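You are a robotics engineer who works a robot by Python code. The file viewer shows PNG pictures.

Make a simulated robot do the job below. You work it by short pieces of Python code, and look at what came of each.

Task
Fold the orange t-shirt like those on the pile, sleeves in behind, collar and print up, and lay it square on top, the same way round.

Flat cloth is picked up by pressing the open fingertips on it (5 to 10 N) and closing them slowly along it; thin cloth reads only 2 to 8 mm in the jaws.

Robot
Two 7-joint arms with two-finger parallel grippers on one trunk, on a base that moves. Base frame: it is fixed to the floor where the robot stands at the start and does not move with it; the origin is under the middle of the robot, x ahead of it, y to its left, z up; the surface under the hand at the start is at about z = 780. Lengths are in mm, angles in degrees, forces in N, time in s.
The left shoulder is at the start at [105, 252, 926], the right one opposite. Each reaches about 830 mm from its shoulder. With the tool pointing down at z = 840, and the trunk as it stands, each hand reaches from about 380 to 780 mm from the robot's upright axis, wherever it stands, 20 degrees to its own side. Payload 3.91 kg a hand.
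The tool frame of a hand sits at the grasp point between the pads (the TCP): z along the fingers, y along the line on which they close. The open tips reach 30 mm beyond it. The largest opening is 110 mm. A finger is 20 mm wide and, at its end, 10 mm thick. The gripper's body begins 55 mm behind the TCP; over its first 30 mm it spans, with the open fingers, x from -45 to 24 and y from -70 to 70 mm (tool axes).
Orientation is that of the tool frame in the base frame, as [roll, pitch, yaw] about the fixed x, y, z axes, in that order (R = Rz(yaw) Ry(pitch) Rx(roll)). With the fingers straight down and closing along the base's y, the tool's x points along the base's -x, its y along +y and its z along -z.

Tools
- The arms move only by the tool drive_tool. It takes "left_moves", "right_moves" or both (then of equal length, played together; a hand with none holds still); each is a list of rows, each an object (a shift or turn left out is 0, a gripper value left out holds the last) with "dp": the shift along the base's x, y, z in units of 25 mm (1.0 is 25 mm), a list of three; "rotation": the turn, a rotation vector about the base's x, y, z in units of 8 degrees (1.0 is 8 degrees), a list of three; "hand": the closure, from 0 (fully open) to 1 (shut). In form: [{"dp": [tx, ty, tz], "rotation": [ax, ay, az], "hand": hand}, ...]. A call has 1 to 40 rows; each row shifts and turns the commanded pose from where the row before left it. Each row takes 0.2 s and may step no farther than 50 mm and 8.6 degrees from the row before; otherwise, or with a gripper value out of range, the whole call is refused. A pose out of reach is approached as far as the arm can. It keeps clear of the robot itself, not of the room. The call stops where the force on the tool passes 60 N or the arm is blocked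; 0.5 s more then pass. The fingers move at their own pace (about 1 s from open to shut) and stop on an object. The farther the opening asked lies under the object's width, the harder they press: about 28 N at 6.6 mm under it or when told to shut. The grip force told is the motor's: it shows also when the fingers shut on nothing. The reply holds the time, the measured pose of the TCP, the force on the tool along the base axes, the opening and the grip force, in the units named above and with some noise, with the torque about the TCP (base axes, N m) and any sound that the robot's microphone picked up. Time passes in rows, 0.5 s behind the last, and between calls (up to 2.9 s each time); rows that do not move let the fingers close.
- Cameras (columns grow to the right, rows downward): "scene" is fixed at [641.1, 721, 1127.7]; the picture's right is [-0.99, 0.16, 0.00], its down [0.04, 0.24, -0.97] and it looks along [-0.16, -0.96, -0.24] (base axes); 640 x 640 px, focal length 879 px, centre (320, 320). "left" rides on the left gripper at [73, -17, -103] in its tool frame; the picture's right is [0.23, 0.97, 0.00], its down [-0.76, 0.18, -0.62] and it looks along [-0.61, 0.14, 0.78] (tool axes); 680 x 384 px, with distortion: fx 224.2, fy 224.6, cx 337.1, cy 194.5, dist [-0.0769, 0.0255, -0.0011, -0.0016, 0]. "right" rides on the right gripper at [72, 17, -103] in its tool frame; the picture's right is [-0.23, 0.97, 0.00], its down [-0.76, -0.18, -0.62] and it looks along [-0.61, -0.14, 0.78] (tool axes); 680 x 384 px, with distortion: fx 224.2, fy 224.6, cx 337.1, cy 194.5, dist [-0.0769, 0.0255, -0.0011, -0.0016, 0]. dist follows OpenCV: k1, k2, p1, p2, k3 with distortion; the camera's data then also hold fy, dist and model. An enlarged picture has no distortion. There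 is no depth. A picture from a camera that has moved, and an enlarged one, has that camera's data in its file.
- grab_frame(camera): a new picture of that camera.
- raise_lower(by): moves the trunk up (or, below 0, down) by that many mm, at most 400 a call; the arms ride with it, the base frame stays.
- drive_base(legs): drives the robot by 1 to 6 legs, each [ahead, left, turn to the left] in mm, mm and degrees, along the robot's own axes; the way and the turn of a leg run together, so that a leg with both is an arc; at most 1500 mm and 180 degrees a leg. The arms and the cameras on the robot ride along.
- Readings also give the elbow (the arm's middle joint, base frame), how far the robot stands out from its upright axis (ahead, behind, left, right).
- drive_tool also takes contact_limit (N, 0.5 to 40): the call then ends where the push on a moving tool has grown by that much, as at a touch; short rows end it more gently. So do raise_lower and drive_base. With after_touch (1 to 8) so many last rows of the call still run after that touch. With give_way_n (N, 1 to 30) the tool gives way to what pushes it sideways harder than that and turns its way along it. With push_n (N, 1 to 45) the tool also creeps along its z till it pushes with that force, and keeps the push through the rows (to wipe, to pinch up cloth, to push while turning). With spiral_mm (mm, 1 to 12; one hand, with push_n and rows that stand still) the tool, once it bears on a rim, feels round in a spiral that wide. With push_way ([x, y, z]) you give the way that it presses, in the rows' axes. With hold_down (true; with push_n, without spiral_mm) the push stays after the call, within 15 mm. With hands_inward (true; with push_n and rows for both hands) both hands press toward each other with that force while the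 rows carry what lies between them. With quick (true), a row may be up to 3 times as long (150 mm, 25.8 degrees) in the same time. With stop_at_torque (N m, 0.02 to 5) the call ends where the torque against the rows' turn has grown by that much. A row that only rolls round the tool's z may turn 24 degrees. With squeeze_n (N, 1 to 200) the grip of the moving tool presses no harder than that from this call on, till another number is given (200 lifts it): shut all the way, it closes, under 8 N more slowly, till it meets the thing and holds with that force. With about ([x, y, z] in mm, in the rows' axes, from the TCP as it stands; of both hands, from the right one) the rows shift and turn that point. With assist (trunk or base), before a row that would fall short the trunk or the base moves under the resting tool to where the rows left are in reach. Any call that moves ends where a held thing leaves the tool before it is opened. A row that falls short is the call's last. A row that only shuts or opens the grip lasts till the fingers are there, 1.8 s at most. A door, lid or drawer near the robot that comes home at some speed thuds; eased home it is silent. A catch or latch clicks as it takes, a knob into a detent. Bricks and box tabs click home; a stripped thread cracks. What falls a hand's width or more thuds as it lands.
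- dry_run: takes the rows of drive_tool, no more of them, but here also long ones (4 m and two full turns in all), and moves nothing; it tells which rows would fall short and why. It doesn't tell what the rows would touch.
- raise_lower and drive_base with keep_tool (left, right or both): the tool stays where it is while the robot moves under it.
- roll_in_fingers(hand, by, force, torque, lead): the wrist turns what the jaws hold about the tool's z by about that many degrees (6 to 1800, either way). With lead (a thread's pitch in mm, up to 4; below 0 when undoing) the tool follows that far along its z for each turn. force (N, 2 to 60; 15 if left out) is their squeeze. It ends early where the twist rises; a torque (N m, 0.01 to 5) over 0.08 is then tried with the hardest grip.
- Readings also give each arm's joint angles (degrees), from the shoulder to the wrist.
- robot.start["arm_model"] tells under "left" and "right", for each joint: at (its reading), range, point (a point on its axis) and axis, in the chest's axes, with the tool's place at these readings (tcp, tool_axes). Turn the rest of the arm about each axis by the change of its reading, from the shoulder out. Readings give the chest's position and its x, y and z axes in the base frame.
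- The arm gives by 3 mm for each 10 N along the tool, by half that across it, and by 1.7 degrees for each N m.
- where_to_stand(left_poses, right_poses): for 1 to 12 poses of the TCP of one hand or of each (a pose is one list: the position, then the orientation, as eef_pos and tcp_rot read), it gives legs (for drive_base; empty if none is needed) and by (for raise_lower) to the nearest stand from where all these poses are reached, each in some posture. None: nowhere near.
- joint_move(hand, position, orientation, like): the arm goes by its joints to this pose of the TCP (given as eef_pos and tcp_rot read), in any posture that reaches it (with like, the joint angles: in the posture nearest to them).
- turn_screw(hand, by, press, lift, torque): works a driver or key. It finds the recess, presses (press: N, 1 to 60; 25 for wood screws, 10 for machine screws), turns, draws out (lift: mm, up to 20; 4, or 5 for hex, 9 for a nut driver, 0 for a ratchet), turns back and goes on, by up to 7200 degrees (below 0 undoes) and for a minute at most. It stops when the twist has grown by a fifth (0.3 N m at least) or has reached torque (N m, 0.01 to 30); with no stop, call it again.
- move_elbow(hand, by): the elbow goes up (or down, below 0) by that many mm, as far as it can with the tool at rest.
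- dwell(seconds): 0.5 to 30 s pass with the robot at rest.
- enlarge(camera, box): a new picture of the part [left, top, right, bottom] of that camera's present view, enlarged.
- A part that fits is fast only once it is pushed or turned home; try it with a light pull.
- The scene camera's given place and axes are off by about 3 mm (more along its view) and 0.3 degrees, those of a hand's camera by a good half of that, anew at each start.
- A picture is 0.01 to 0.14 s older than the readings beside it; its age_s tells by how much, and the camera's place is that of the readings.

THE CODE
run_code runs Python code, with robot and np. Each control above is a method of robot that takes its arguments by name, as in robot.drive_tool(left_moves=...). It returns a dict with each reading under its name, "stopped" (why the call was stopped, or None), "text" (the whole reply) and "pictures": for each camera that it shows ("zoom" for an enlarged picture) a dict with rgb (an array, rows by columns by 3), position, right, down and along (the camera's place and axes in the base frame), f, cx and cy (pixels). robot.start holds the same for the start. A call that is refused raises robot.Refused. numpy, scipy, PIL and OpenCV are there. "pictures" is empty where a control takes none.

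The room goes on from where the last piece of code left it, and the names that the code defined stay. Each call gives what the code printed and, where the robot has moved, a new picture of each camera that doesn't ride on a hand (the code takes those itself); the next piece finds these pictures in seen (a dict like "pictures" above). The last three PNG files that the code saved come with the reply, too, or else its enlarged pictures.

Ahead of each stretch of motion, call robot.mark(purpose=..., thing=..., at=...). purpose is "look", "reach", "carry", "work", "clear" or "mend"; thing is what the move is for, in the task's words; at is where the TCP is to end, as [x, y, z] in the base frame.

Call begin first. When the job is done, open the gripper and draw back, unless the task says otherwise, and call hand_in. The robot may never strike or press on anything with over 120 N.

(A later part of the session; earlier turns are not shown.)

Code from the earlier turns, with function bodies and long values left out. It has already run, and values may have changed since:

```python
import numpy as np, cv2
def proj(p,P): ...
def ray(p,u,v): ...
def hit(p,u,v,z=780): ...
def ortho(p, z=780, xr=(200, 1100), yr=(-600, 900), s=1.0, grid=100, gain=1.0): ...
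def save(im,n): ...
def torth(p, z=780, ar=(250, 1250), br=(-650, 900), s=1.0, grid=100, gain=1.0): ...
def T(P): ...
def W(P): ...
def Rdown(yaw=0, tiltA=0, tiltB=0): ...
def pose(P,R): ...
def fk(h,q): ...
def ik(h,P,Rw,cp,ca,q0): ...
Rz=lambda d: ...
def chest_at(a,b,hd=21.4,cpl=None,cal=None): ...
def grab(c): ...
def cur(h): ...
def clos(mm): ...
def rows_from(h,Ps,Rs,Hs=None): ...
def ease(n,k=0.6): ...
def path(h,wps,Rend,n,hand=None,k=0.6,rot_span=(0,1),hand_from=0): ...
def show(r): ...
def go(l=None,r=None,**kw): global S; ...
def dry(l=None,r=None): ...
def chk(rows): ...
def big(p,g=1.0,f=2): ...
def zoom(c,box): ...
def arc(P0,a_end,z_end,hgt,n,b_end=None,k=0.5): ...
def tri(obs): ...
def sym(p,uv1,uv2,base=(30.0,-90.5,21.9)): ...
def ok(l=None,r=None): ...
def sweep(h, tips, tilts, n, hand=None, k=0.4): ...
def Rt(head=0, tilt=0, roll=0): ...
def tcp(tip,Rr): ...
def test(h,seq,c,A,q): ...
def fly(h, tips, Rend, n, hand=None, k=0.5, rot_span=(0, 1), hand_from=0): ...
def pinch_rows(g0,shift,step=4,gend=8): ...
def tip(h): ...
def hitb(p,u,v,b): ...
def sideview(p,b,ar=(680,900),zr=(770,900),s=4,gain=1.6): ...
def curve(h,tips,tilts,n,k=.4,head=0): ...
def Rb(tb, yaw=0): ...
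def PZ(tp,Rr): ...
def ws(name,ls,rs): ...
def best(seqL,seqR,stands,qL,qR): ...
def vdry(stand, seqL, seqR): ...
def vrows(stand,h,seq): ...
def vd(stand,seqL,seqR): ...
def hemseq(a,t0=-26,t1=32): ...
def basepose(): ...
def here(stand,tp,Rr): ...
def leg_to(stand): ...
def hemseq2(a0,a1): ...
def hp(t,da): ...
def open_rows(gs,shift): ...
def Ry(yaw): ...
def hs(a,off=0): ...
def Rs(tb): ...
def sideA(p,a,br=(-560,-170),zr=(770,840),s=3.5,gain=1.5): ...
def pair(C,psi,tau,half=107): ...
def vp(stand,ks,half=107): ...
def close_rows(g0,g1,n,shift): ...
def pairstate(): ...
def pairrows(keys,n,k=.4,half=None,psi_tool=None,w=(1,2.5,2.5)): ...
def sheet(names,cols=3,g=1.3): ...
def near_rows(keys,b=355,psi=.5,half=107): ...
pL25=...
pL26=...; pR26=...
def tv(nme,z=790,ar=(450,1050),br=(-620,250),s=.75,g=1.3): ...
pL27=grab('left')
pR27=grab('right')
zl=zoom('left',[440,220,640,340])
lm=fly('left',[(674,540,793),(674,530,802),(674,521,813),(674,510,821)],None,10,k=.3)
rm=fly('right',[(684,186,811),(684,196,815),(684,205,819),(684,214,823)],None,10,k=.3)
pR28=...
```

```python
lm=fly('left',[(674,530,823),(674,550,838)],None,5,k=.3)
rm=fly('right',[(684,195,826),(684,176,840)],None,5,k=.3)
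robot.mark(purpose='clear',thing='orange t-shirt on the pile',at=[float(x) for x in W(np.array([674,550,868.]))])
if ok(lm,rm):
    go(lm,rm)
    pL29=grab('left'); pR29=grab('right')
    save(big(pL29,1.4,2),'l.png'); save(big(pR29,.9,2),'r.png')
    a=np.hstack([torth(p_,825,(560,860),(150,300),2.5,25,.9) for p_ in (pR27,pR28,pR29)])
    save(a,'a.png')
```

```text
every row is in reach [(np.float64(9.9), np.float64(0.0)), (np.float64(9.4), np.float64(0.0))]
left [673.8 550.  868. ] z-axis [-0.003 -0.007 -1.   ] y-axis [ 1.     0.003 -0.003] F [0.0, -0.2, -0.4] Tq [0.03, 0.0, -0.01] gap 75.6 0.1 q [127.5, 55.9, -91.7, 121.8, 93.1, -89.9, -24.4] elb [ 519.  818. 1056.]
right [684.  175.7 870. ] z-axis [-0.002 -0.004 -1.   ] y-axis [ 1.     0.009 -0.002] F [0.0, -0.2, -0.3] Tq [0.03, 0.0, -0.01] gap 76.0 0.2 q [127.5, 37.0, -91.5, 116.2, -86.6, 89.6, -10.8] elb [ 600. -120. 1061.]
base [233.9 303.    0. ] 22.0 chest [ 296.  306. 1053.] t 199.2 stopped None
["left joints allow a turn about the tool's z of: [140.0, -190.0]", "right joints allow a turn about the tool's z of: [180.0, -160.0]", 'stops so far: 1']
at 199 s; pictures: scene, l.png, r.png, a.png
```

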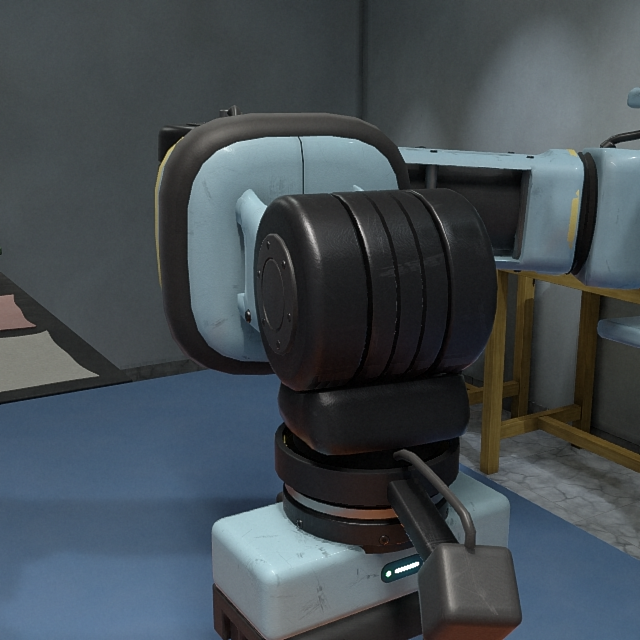

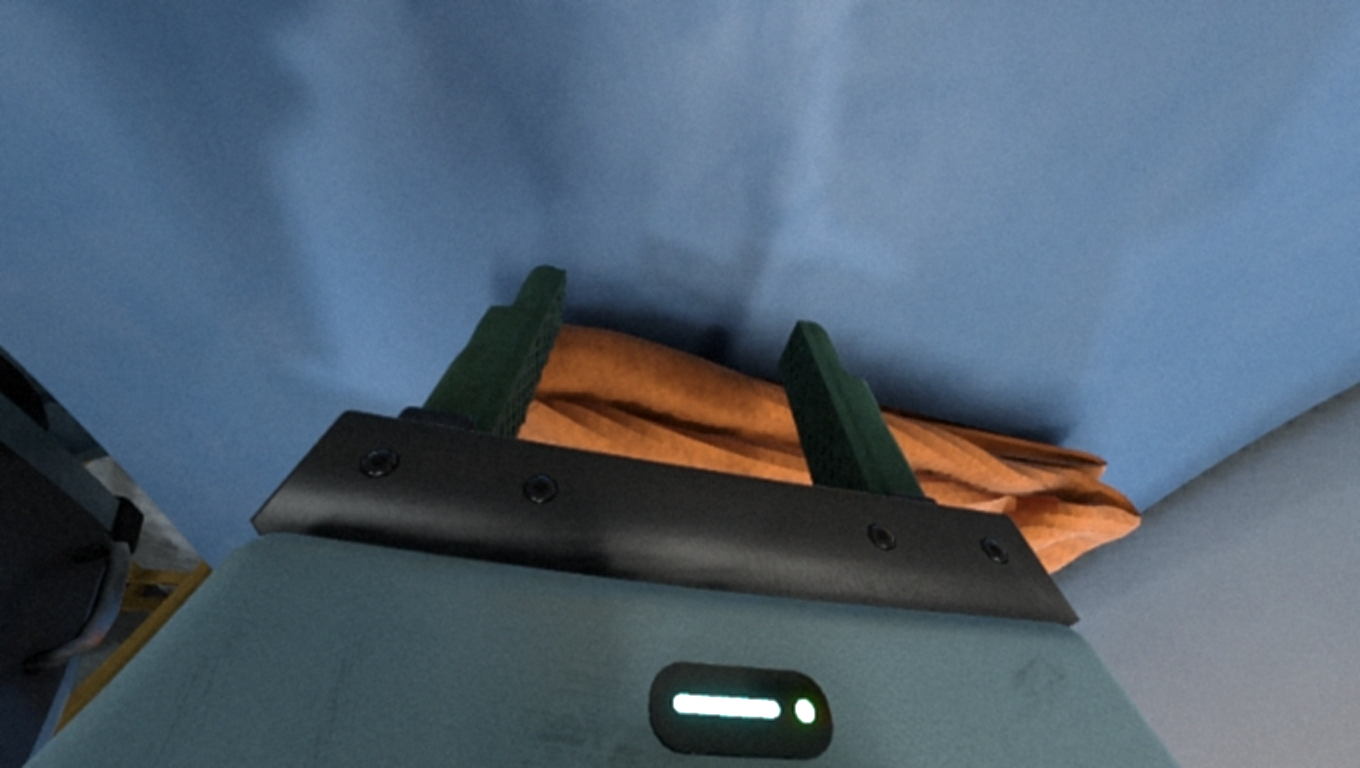

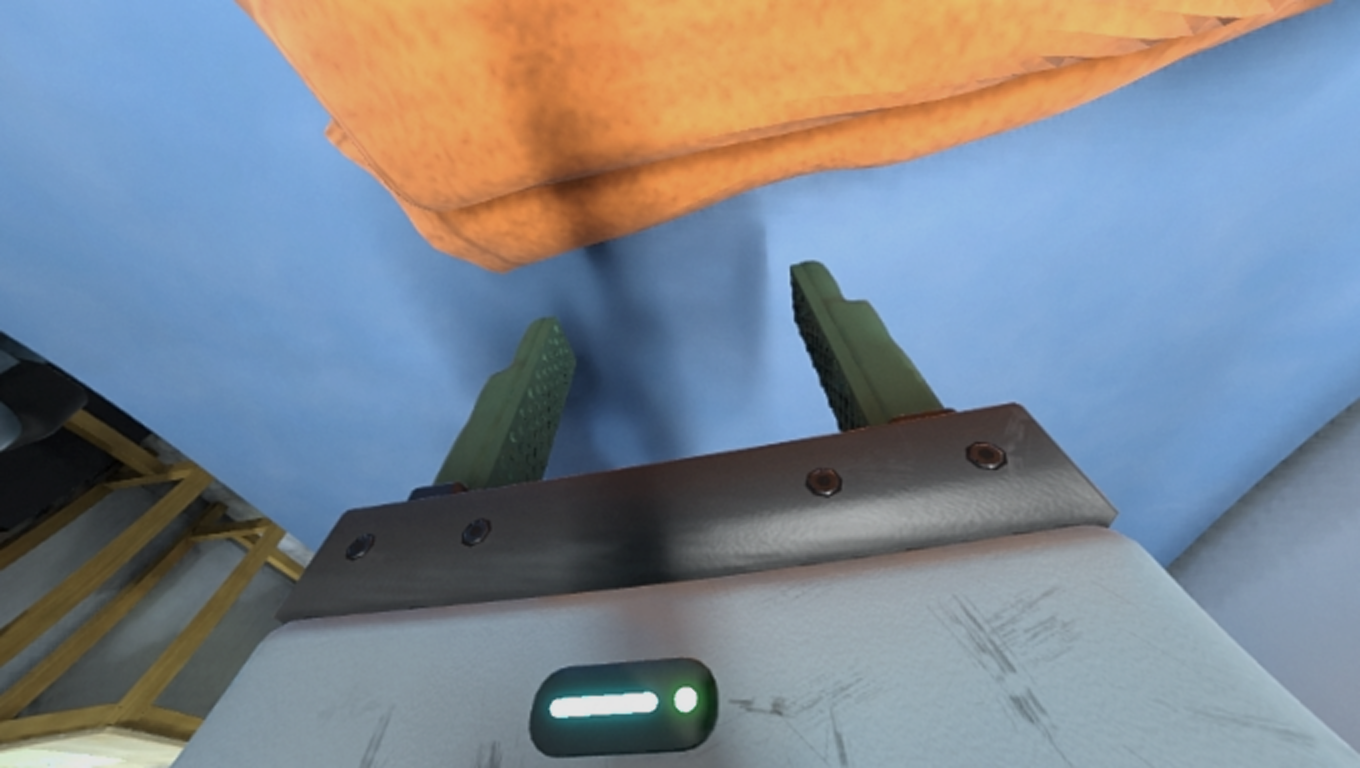

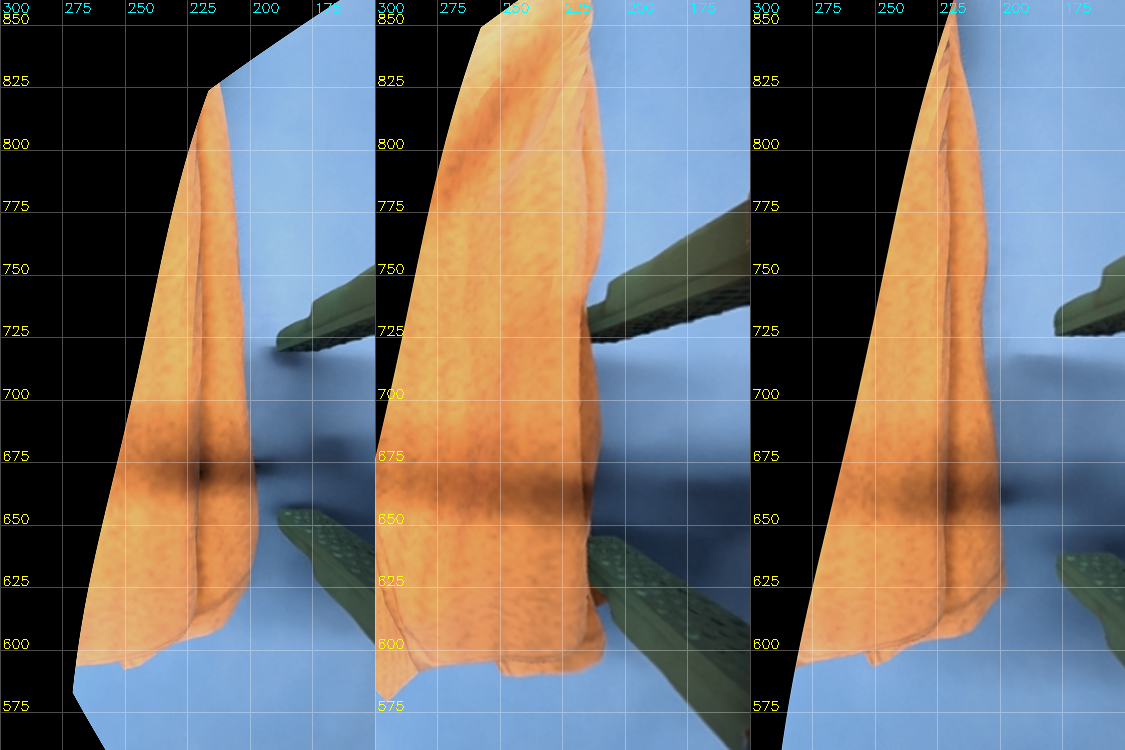

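```python
zl=zoom('left',[250,120,450,250]); save(big(zl,1.4,1),'l.png')
def edgeL(p,us):
    out=[]
    for u in us:
        col=p['rgb'][100:260,u].astype(float); m=(col[:,0]>col[:,2]*1.5)&(col[:,0]>45)
        v=100+np.argmax(m)-.5
        out.append([hitb(p,u,v,b_).round(0).tolist() for b_ in (527,520,513)])
    return out
for nme in ('pL27','pL29'):
    print(nme)
    for r_ in edgeL(globals()[nme],[286,300,320,345,370,388]): print('  ',r_)
ims=[torth(p_,806,(580,860),(440,580),2.5,25,1.5) for p_ in (pL26,pL27,pL29)]
save(np.hstack(ims),'a.png')
```

```text
pL27
   [[644.0, 527.0, 813.0], [643.0, 520.0, 805.0], [642.0, 513.0, 797.0]]
   [[654.0, 527.0, 812.0], [653.0, 520.0, 804.0], [653.0, 513.0, 796.0]]
   [[668.0, 527.0, 810.0], [669.0, 520.0, 802.0], [669.0, 513.0, 794.0]]
   [[686.0, 527.0, 815.0], [688.0, 520.0, 807.0], [690.0, 513.0, 799.0]]
   [[705.0, 527.0, 820.0], [708.0, 520.0, 812.0], [711.0, 513.0, 805.0]]
   [[718.0, 527.0, 820.0], [722.0, 520.0, 813.0], [727.0, 513.0, 806.0]]
pL29
   [[638.0, 527.0, 823.0], [637.0, 520.0, 812.0], [635.0, 513.0, 801.0]]
   [[649.0, 527.0, 822.0], [648.0, 520.0, 811.0], [647.0, 513.0, 800.0]]
   [[664.0, 527.0, 823.0], [665.0, 520.0, 813.0], [666.0, 513.0, 802.0]]
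   [[685.0, 527.0, 829.0], [687.0, 520.0, 818.0], [689.0, 513.0, 808.0]]
   [[704.0, 527.0, 833.0], [708.0, 520.0, 823.0], [711.0, 513.0, 813.0]]
   [[719.0, 527.0, 835.0], [723.0, 520.0, 825.0], [728.0, 513.0, 815.0]]
at 199 s; pictures: l.png, a.png
```

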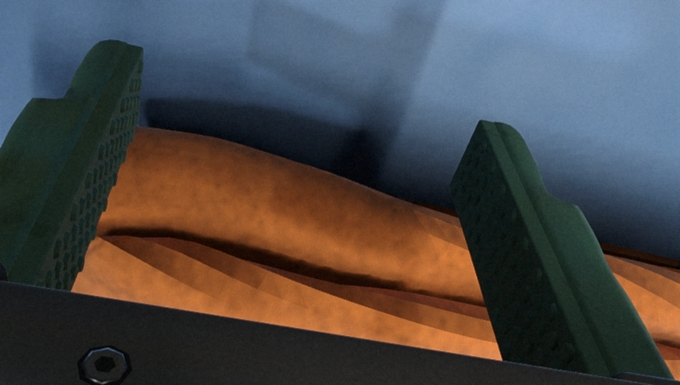

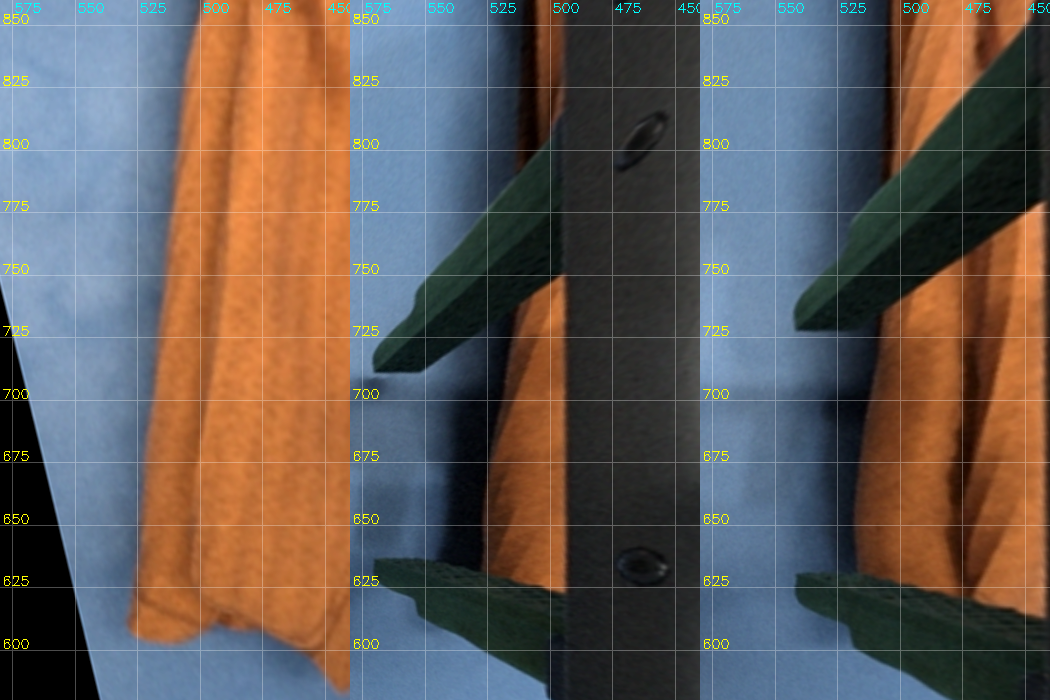

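```python
lm=fly('left',[(684,548,920),(712,505,1040)],Rt(.5,3,-90),9,hand=0.0,k=.4,hand_from=2)
rm=fly('right',[(692,178,920),(712,205,1040)],Rt(.5,3,-90),9,hand=0.0,k=.4,hand_from=2)
robot.mark(purpose='clear',thing='orange t-shirt on the pile',at=[float(x) for x in W(np.array([710,505,1070.]))])
if ok(lm,rm):
    go(lm,rm)
    pL30=grab('left'); pR30=grab('right')
    save(big(pL30,1.3,2),'l.png'); save(big(pR30,.9,2),'r.png')
    a=torth(pL30,828,(540,980),(160,580),1.6,50,1.4); b=torth(pR30,828,(540,980),(160,580),1.6,50,.9)
    save(np.hstack([a,b]),'a.png')
```

```text
every row is in reach [(np.float64(28.3), np.float64(0.4)), (np.float64(27.6), np.float64(0.4))]
left [ 711.   504.3 1070.3] z-axis [ 0.049  0.006 -0.999] y-axis [0.999 0.012 0.049] F [0.0, -0.1, -0.1] Tq [0.01, 0.0, 0.0] gap 109.4 0.1 q [147.3, 40.7, -82.9, 101.7, 110.5, -106.9, -24.9] elb [ 555.  754. 1155.]
right [ 710.5  205.4 1069.9] z-axis [ 0.044  0.002 -0.999] y-axis [0.999 0.007 0.044] F [0.3, 0.0, -0.1] Tq [0.0, 0.02, -0.01] gap 109.8 0.0 q [148.0, 27.6, -83.9, 97.0, -68.0, 103.1, -16.9] elb [ 596.  -71. 1174.]
base [233.9 303.    0. ] 22.0 chest [ 296.  306. 1053.] t 201.5 stopped None
["left joints allow a turn about the tool's z of: [150.0, -200.0]", "right joints allow a turn about the tool's z of: [200.0, -160.0]", 'stops so far: 1']
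at 202 s; pictures: scene, l.png, r.png, a.png
```

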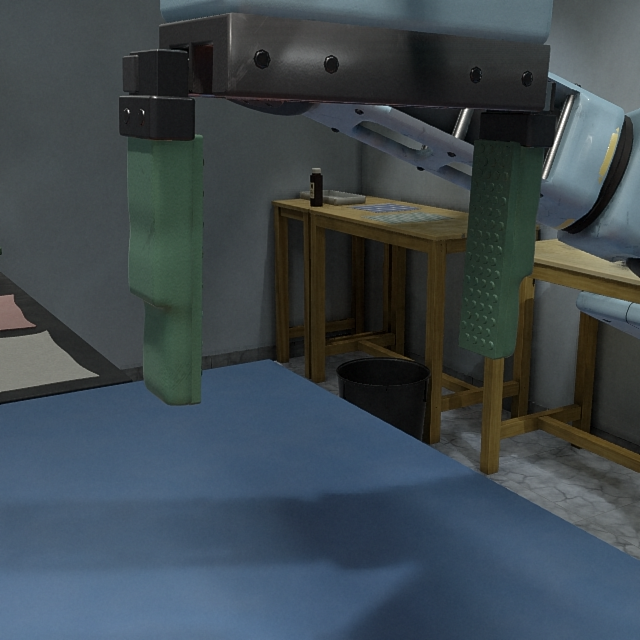

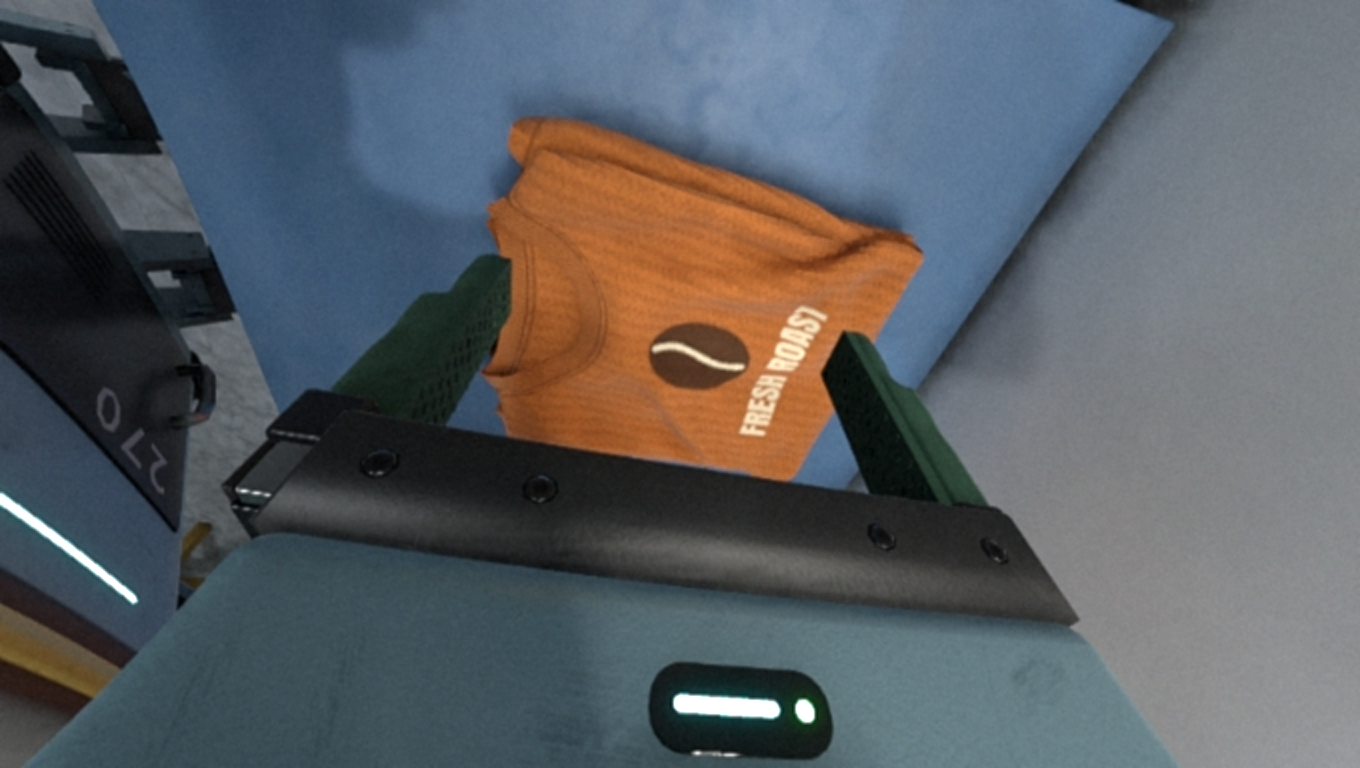

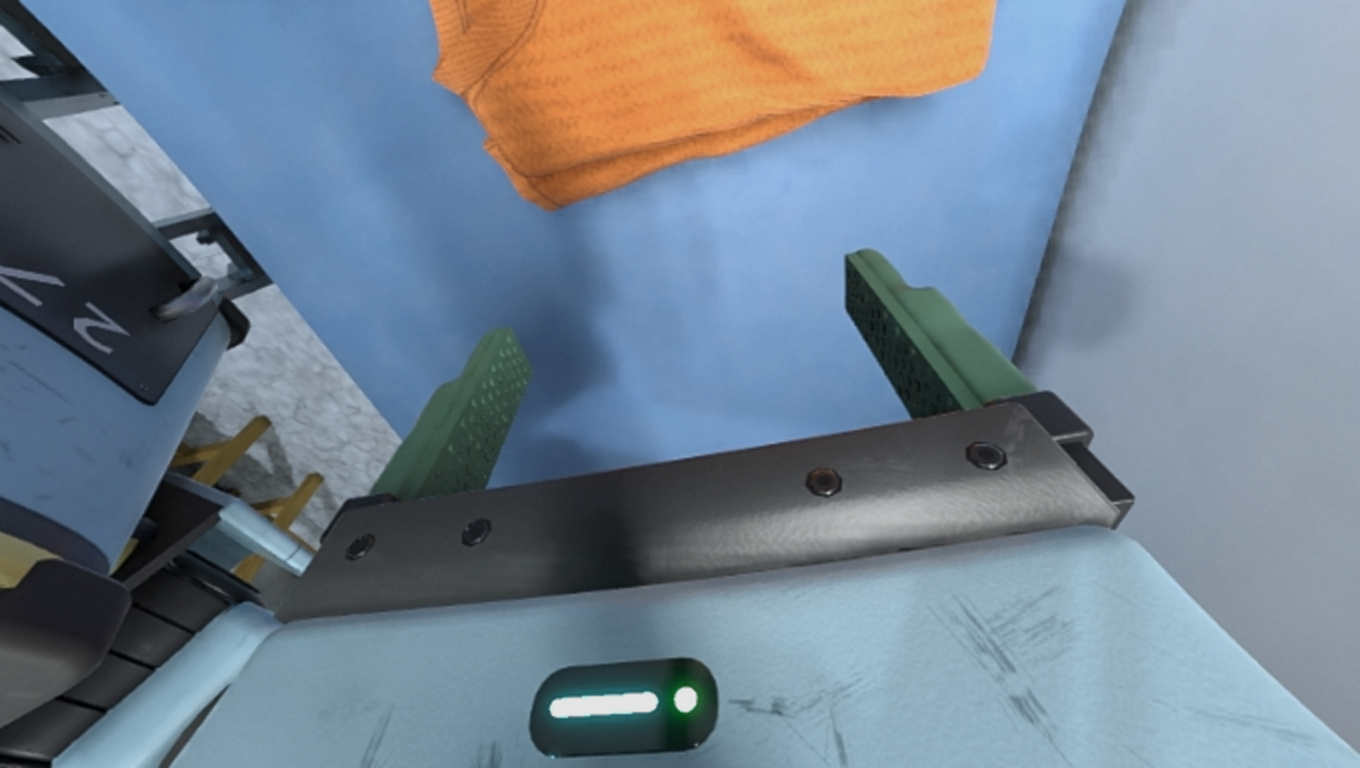

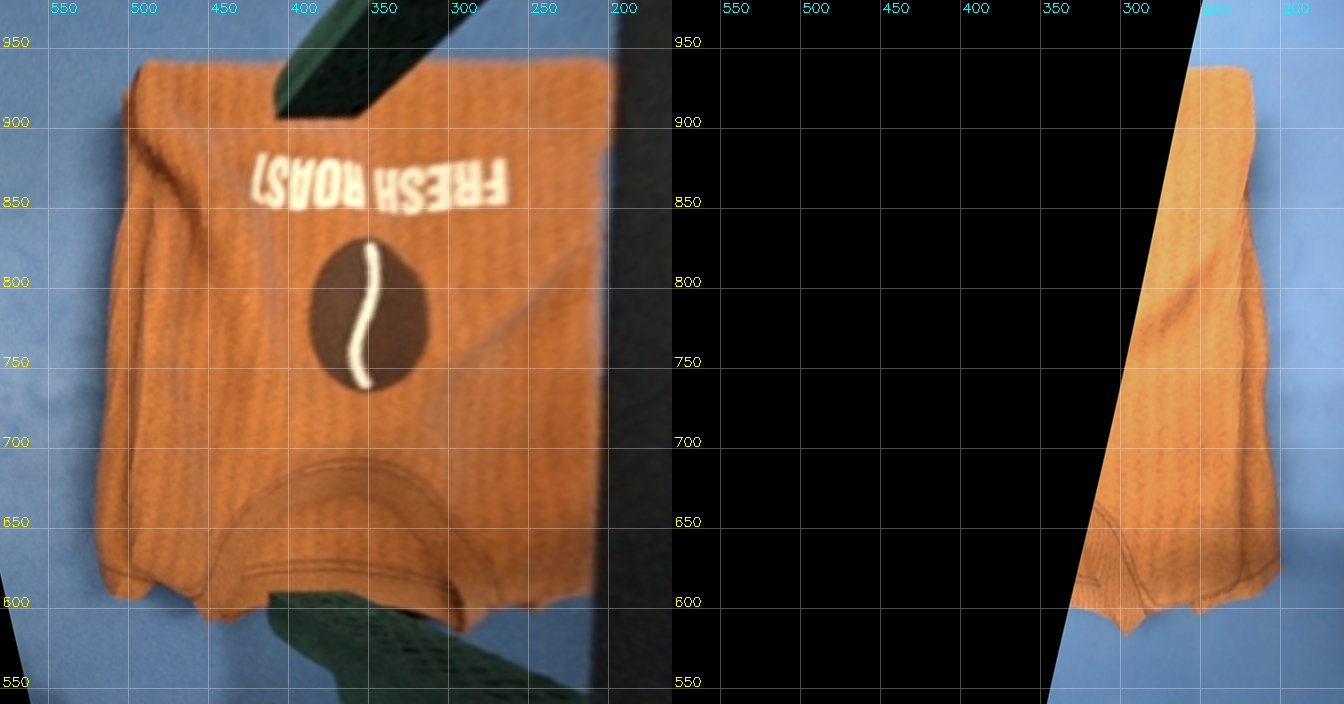

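```python
z=zoom('left',[225,45,485,250]); save(big(z,1.3,2),'l.png')
print('collar tip R',tri([(pL30,481/2,372/2),(pR30,432/2,76/2)]),'far R corner',tri([(pL30,792/2,478/2),(pR30,982/2,72/2)]))
print('far L corner',tri([(pL30,923/2,254/2),(pL29,1141/2,519/2)]))
```

```text
collar tip R (array([587., 297., 835.]), [0.2, 0.3]) far R corner (array([927., 224., 848.]), [0.8, 1.8])
far L corner (array([928., 496., 845.]), [0.5, 0.8])
at 202 s; pictures: l.png
```

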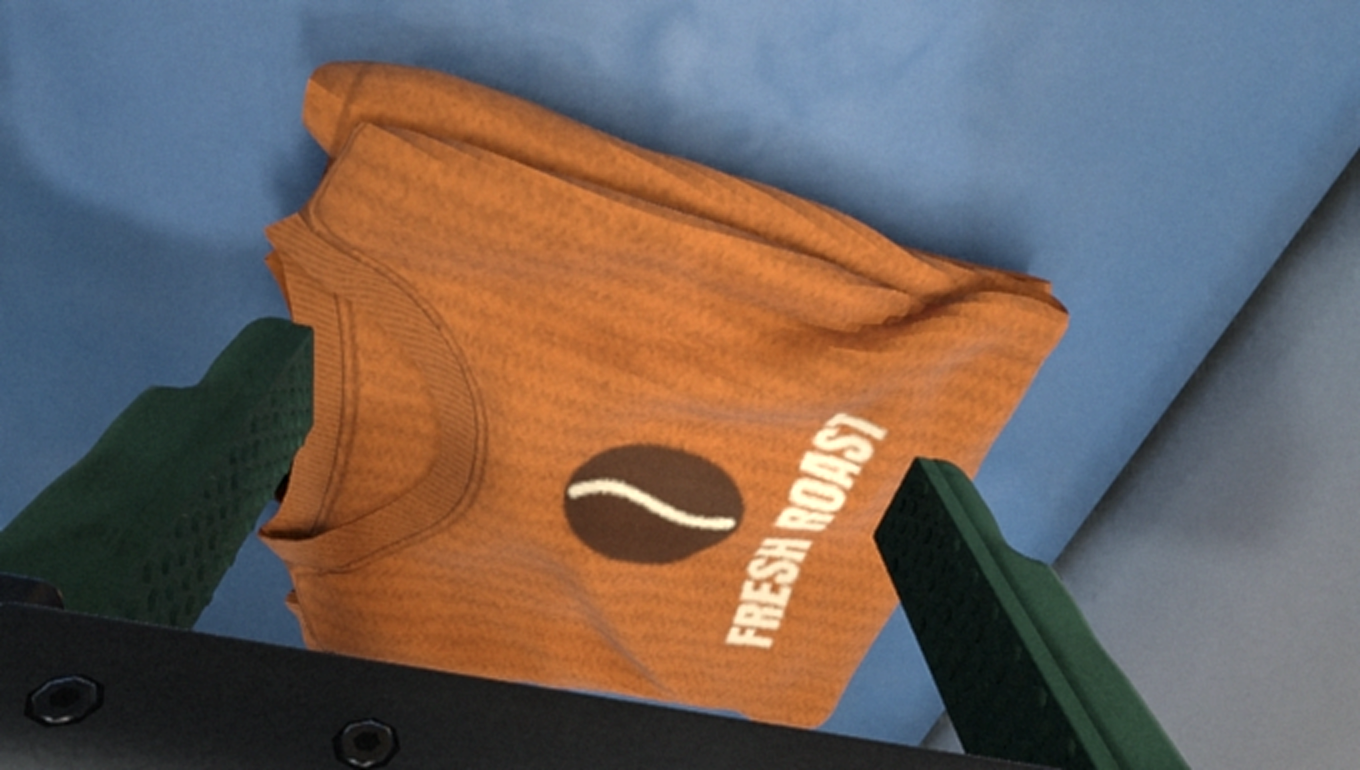

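Request:
hand_in()

```text
Handed in.
```

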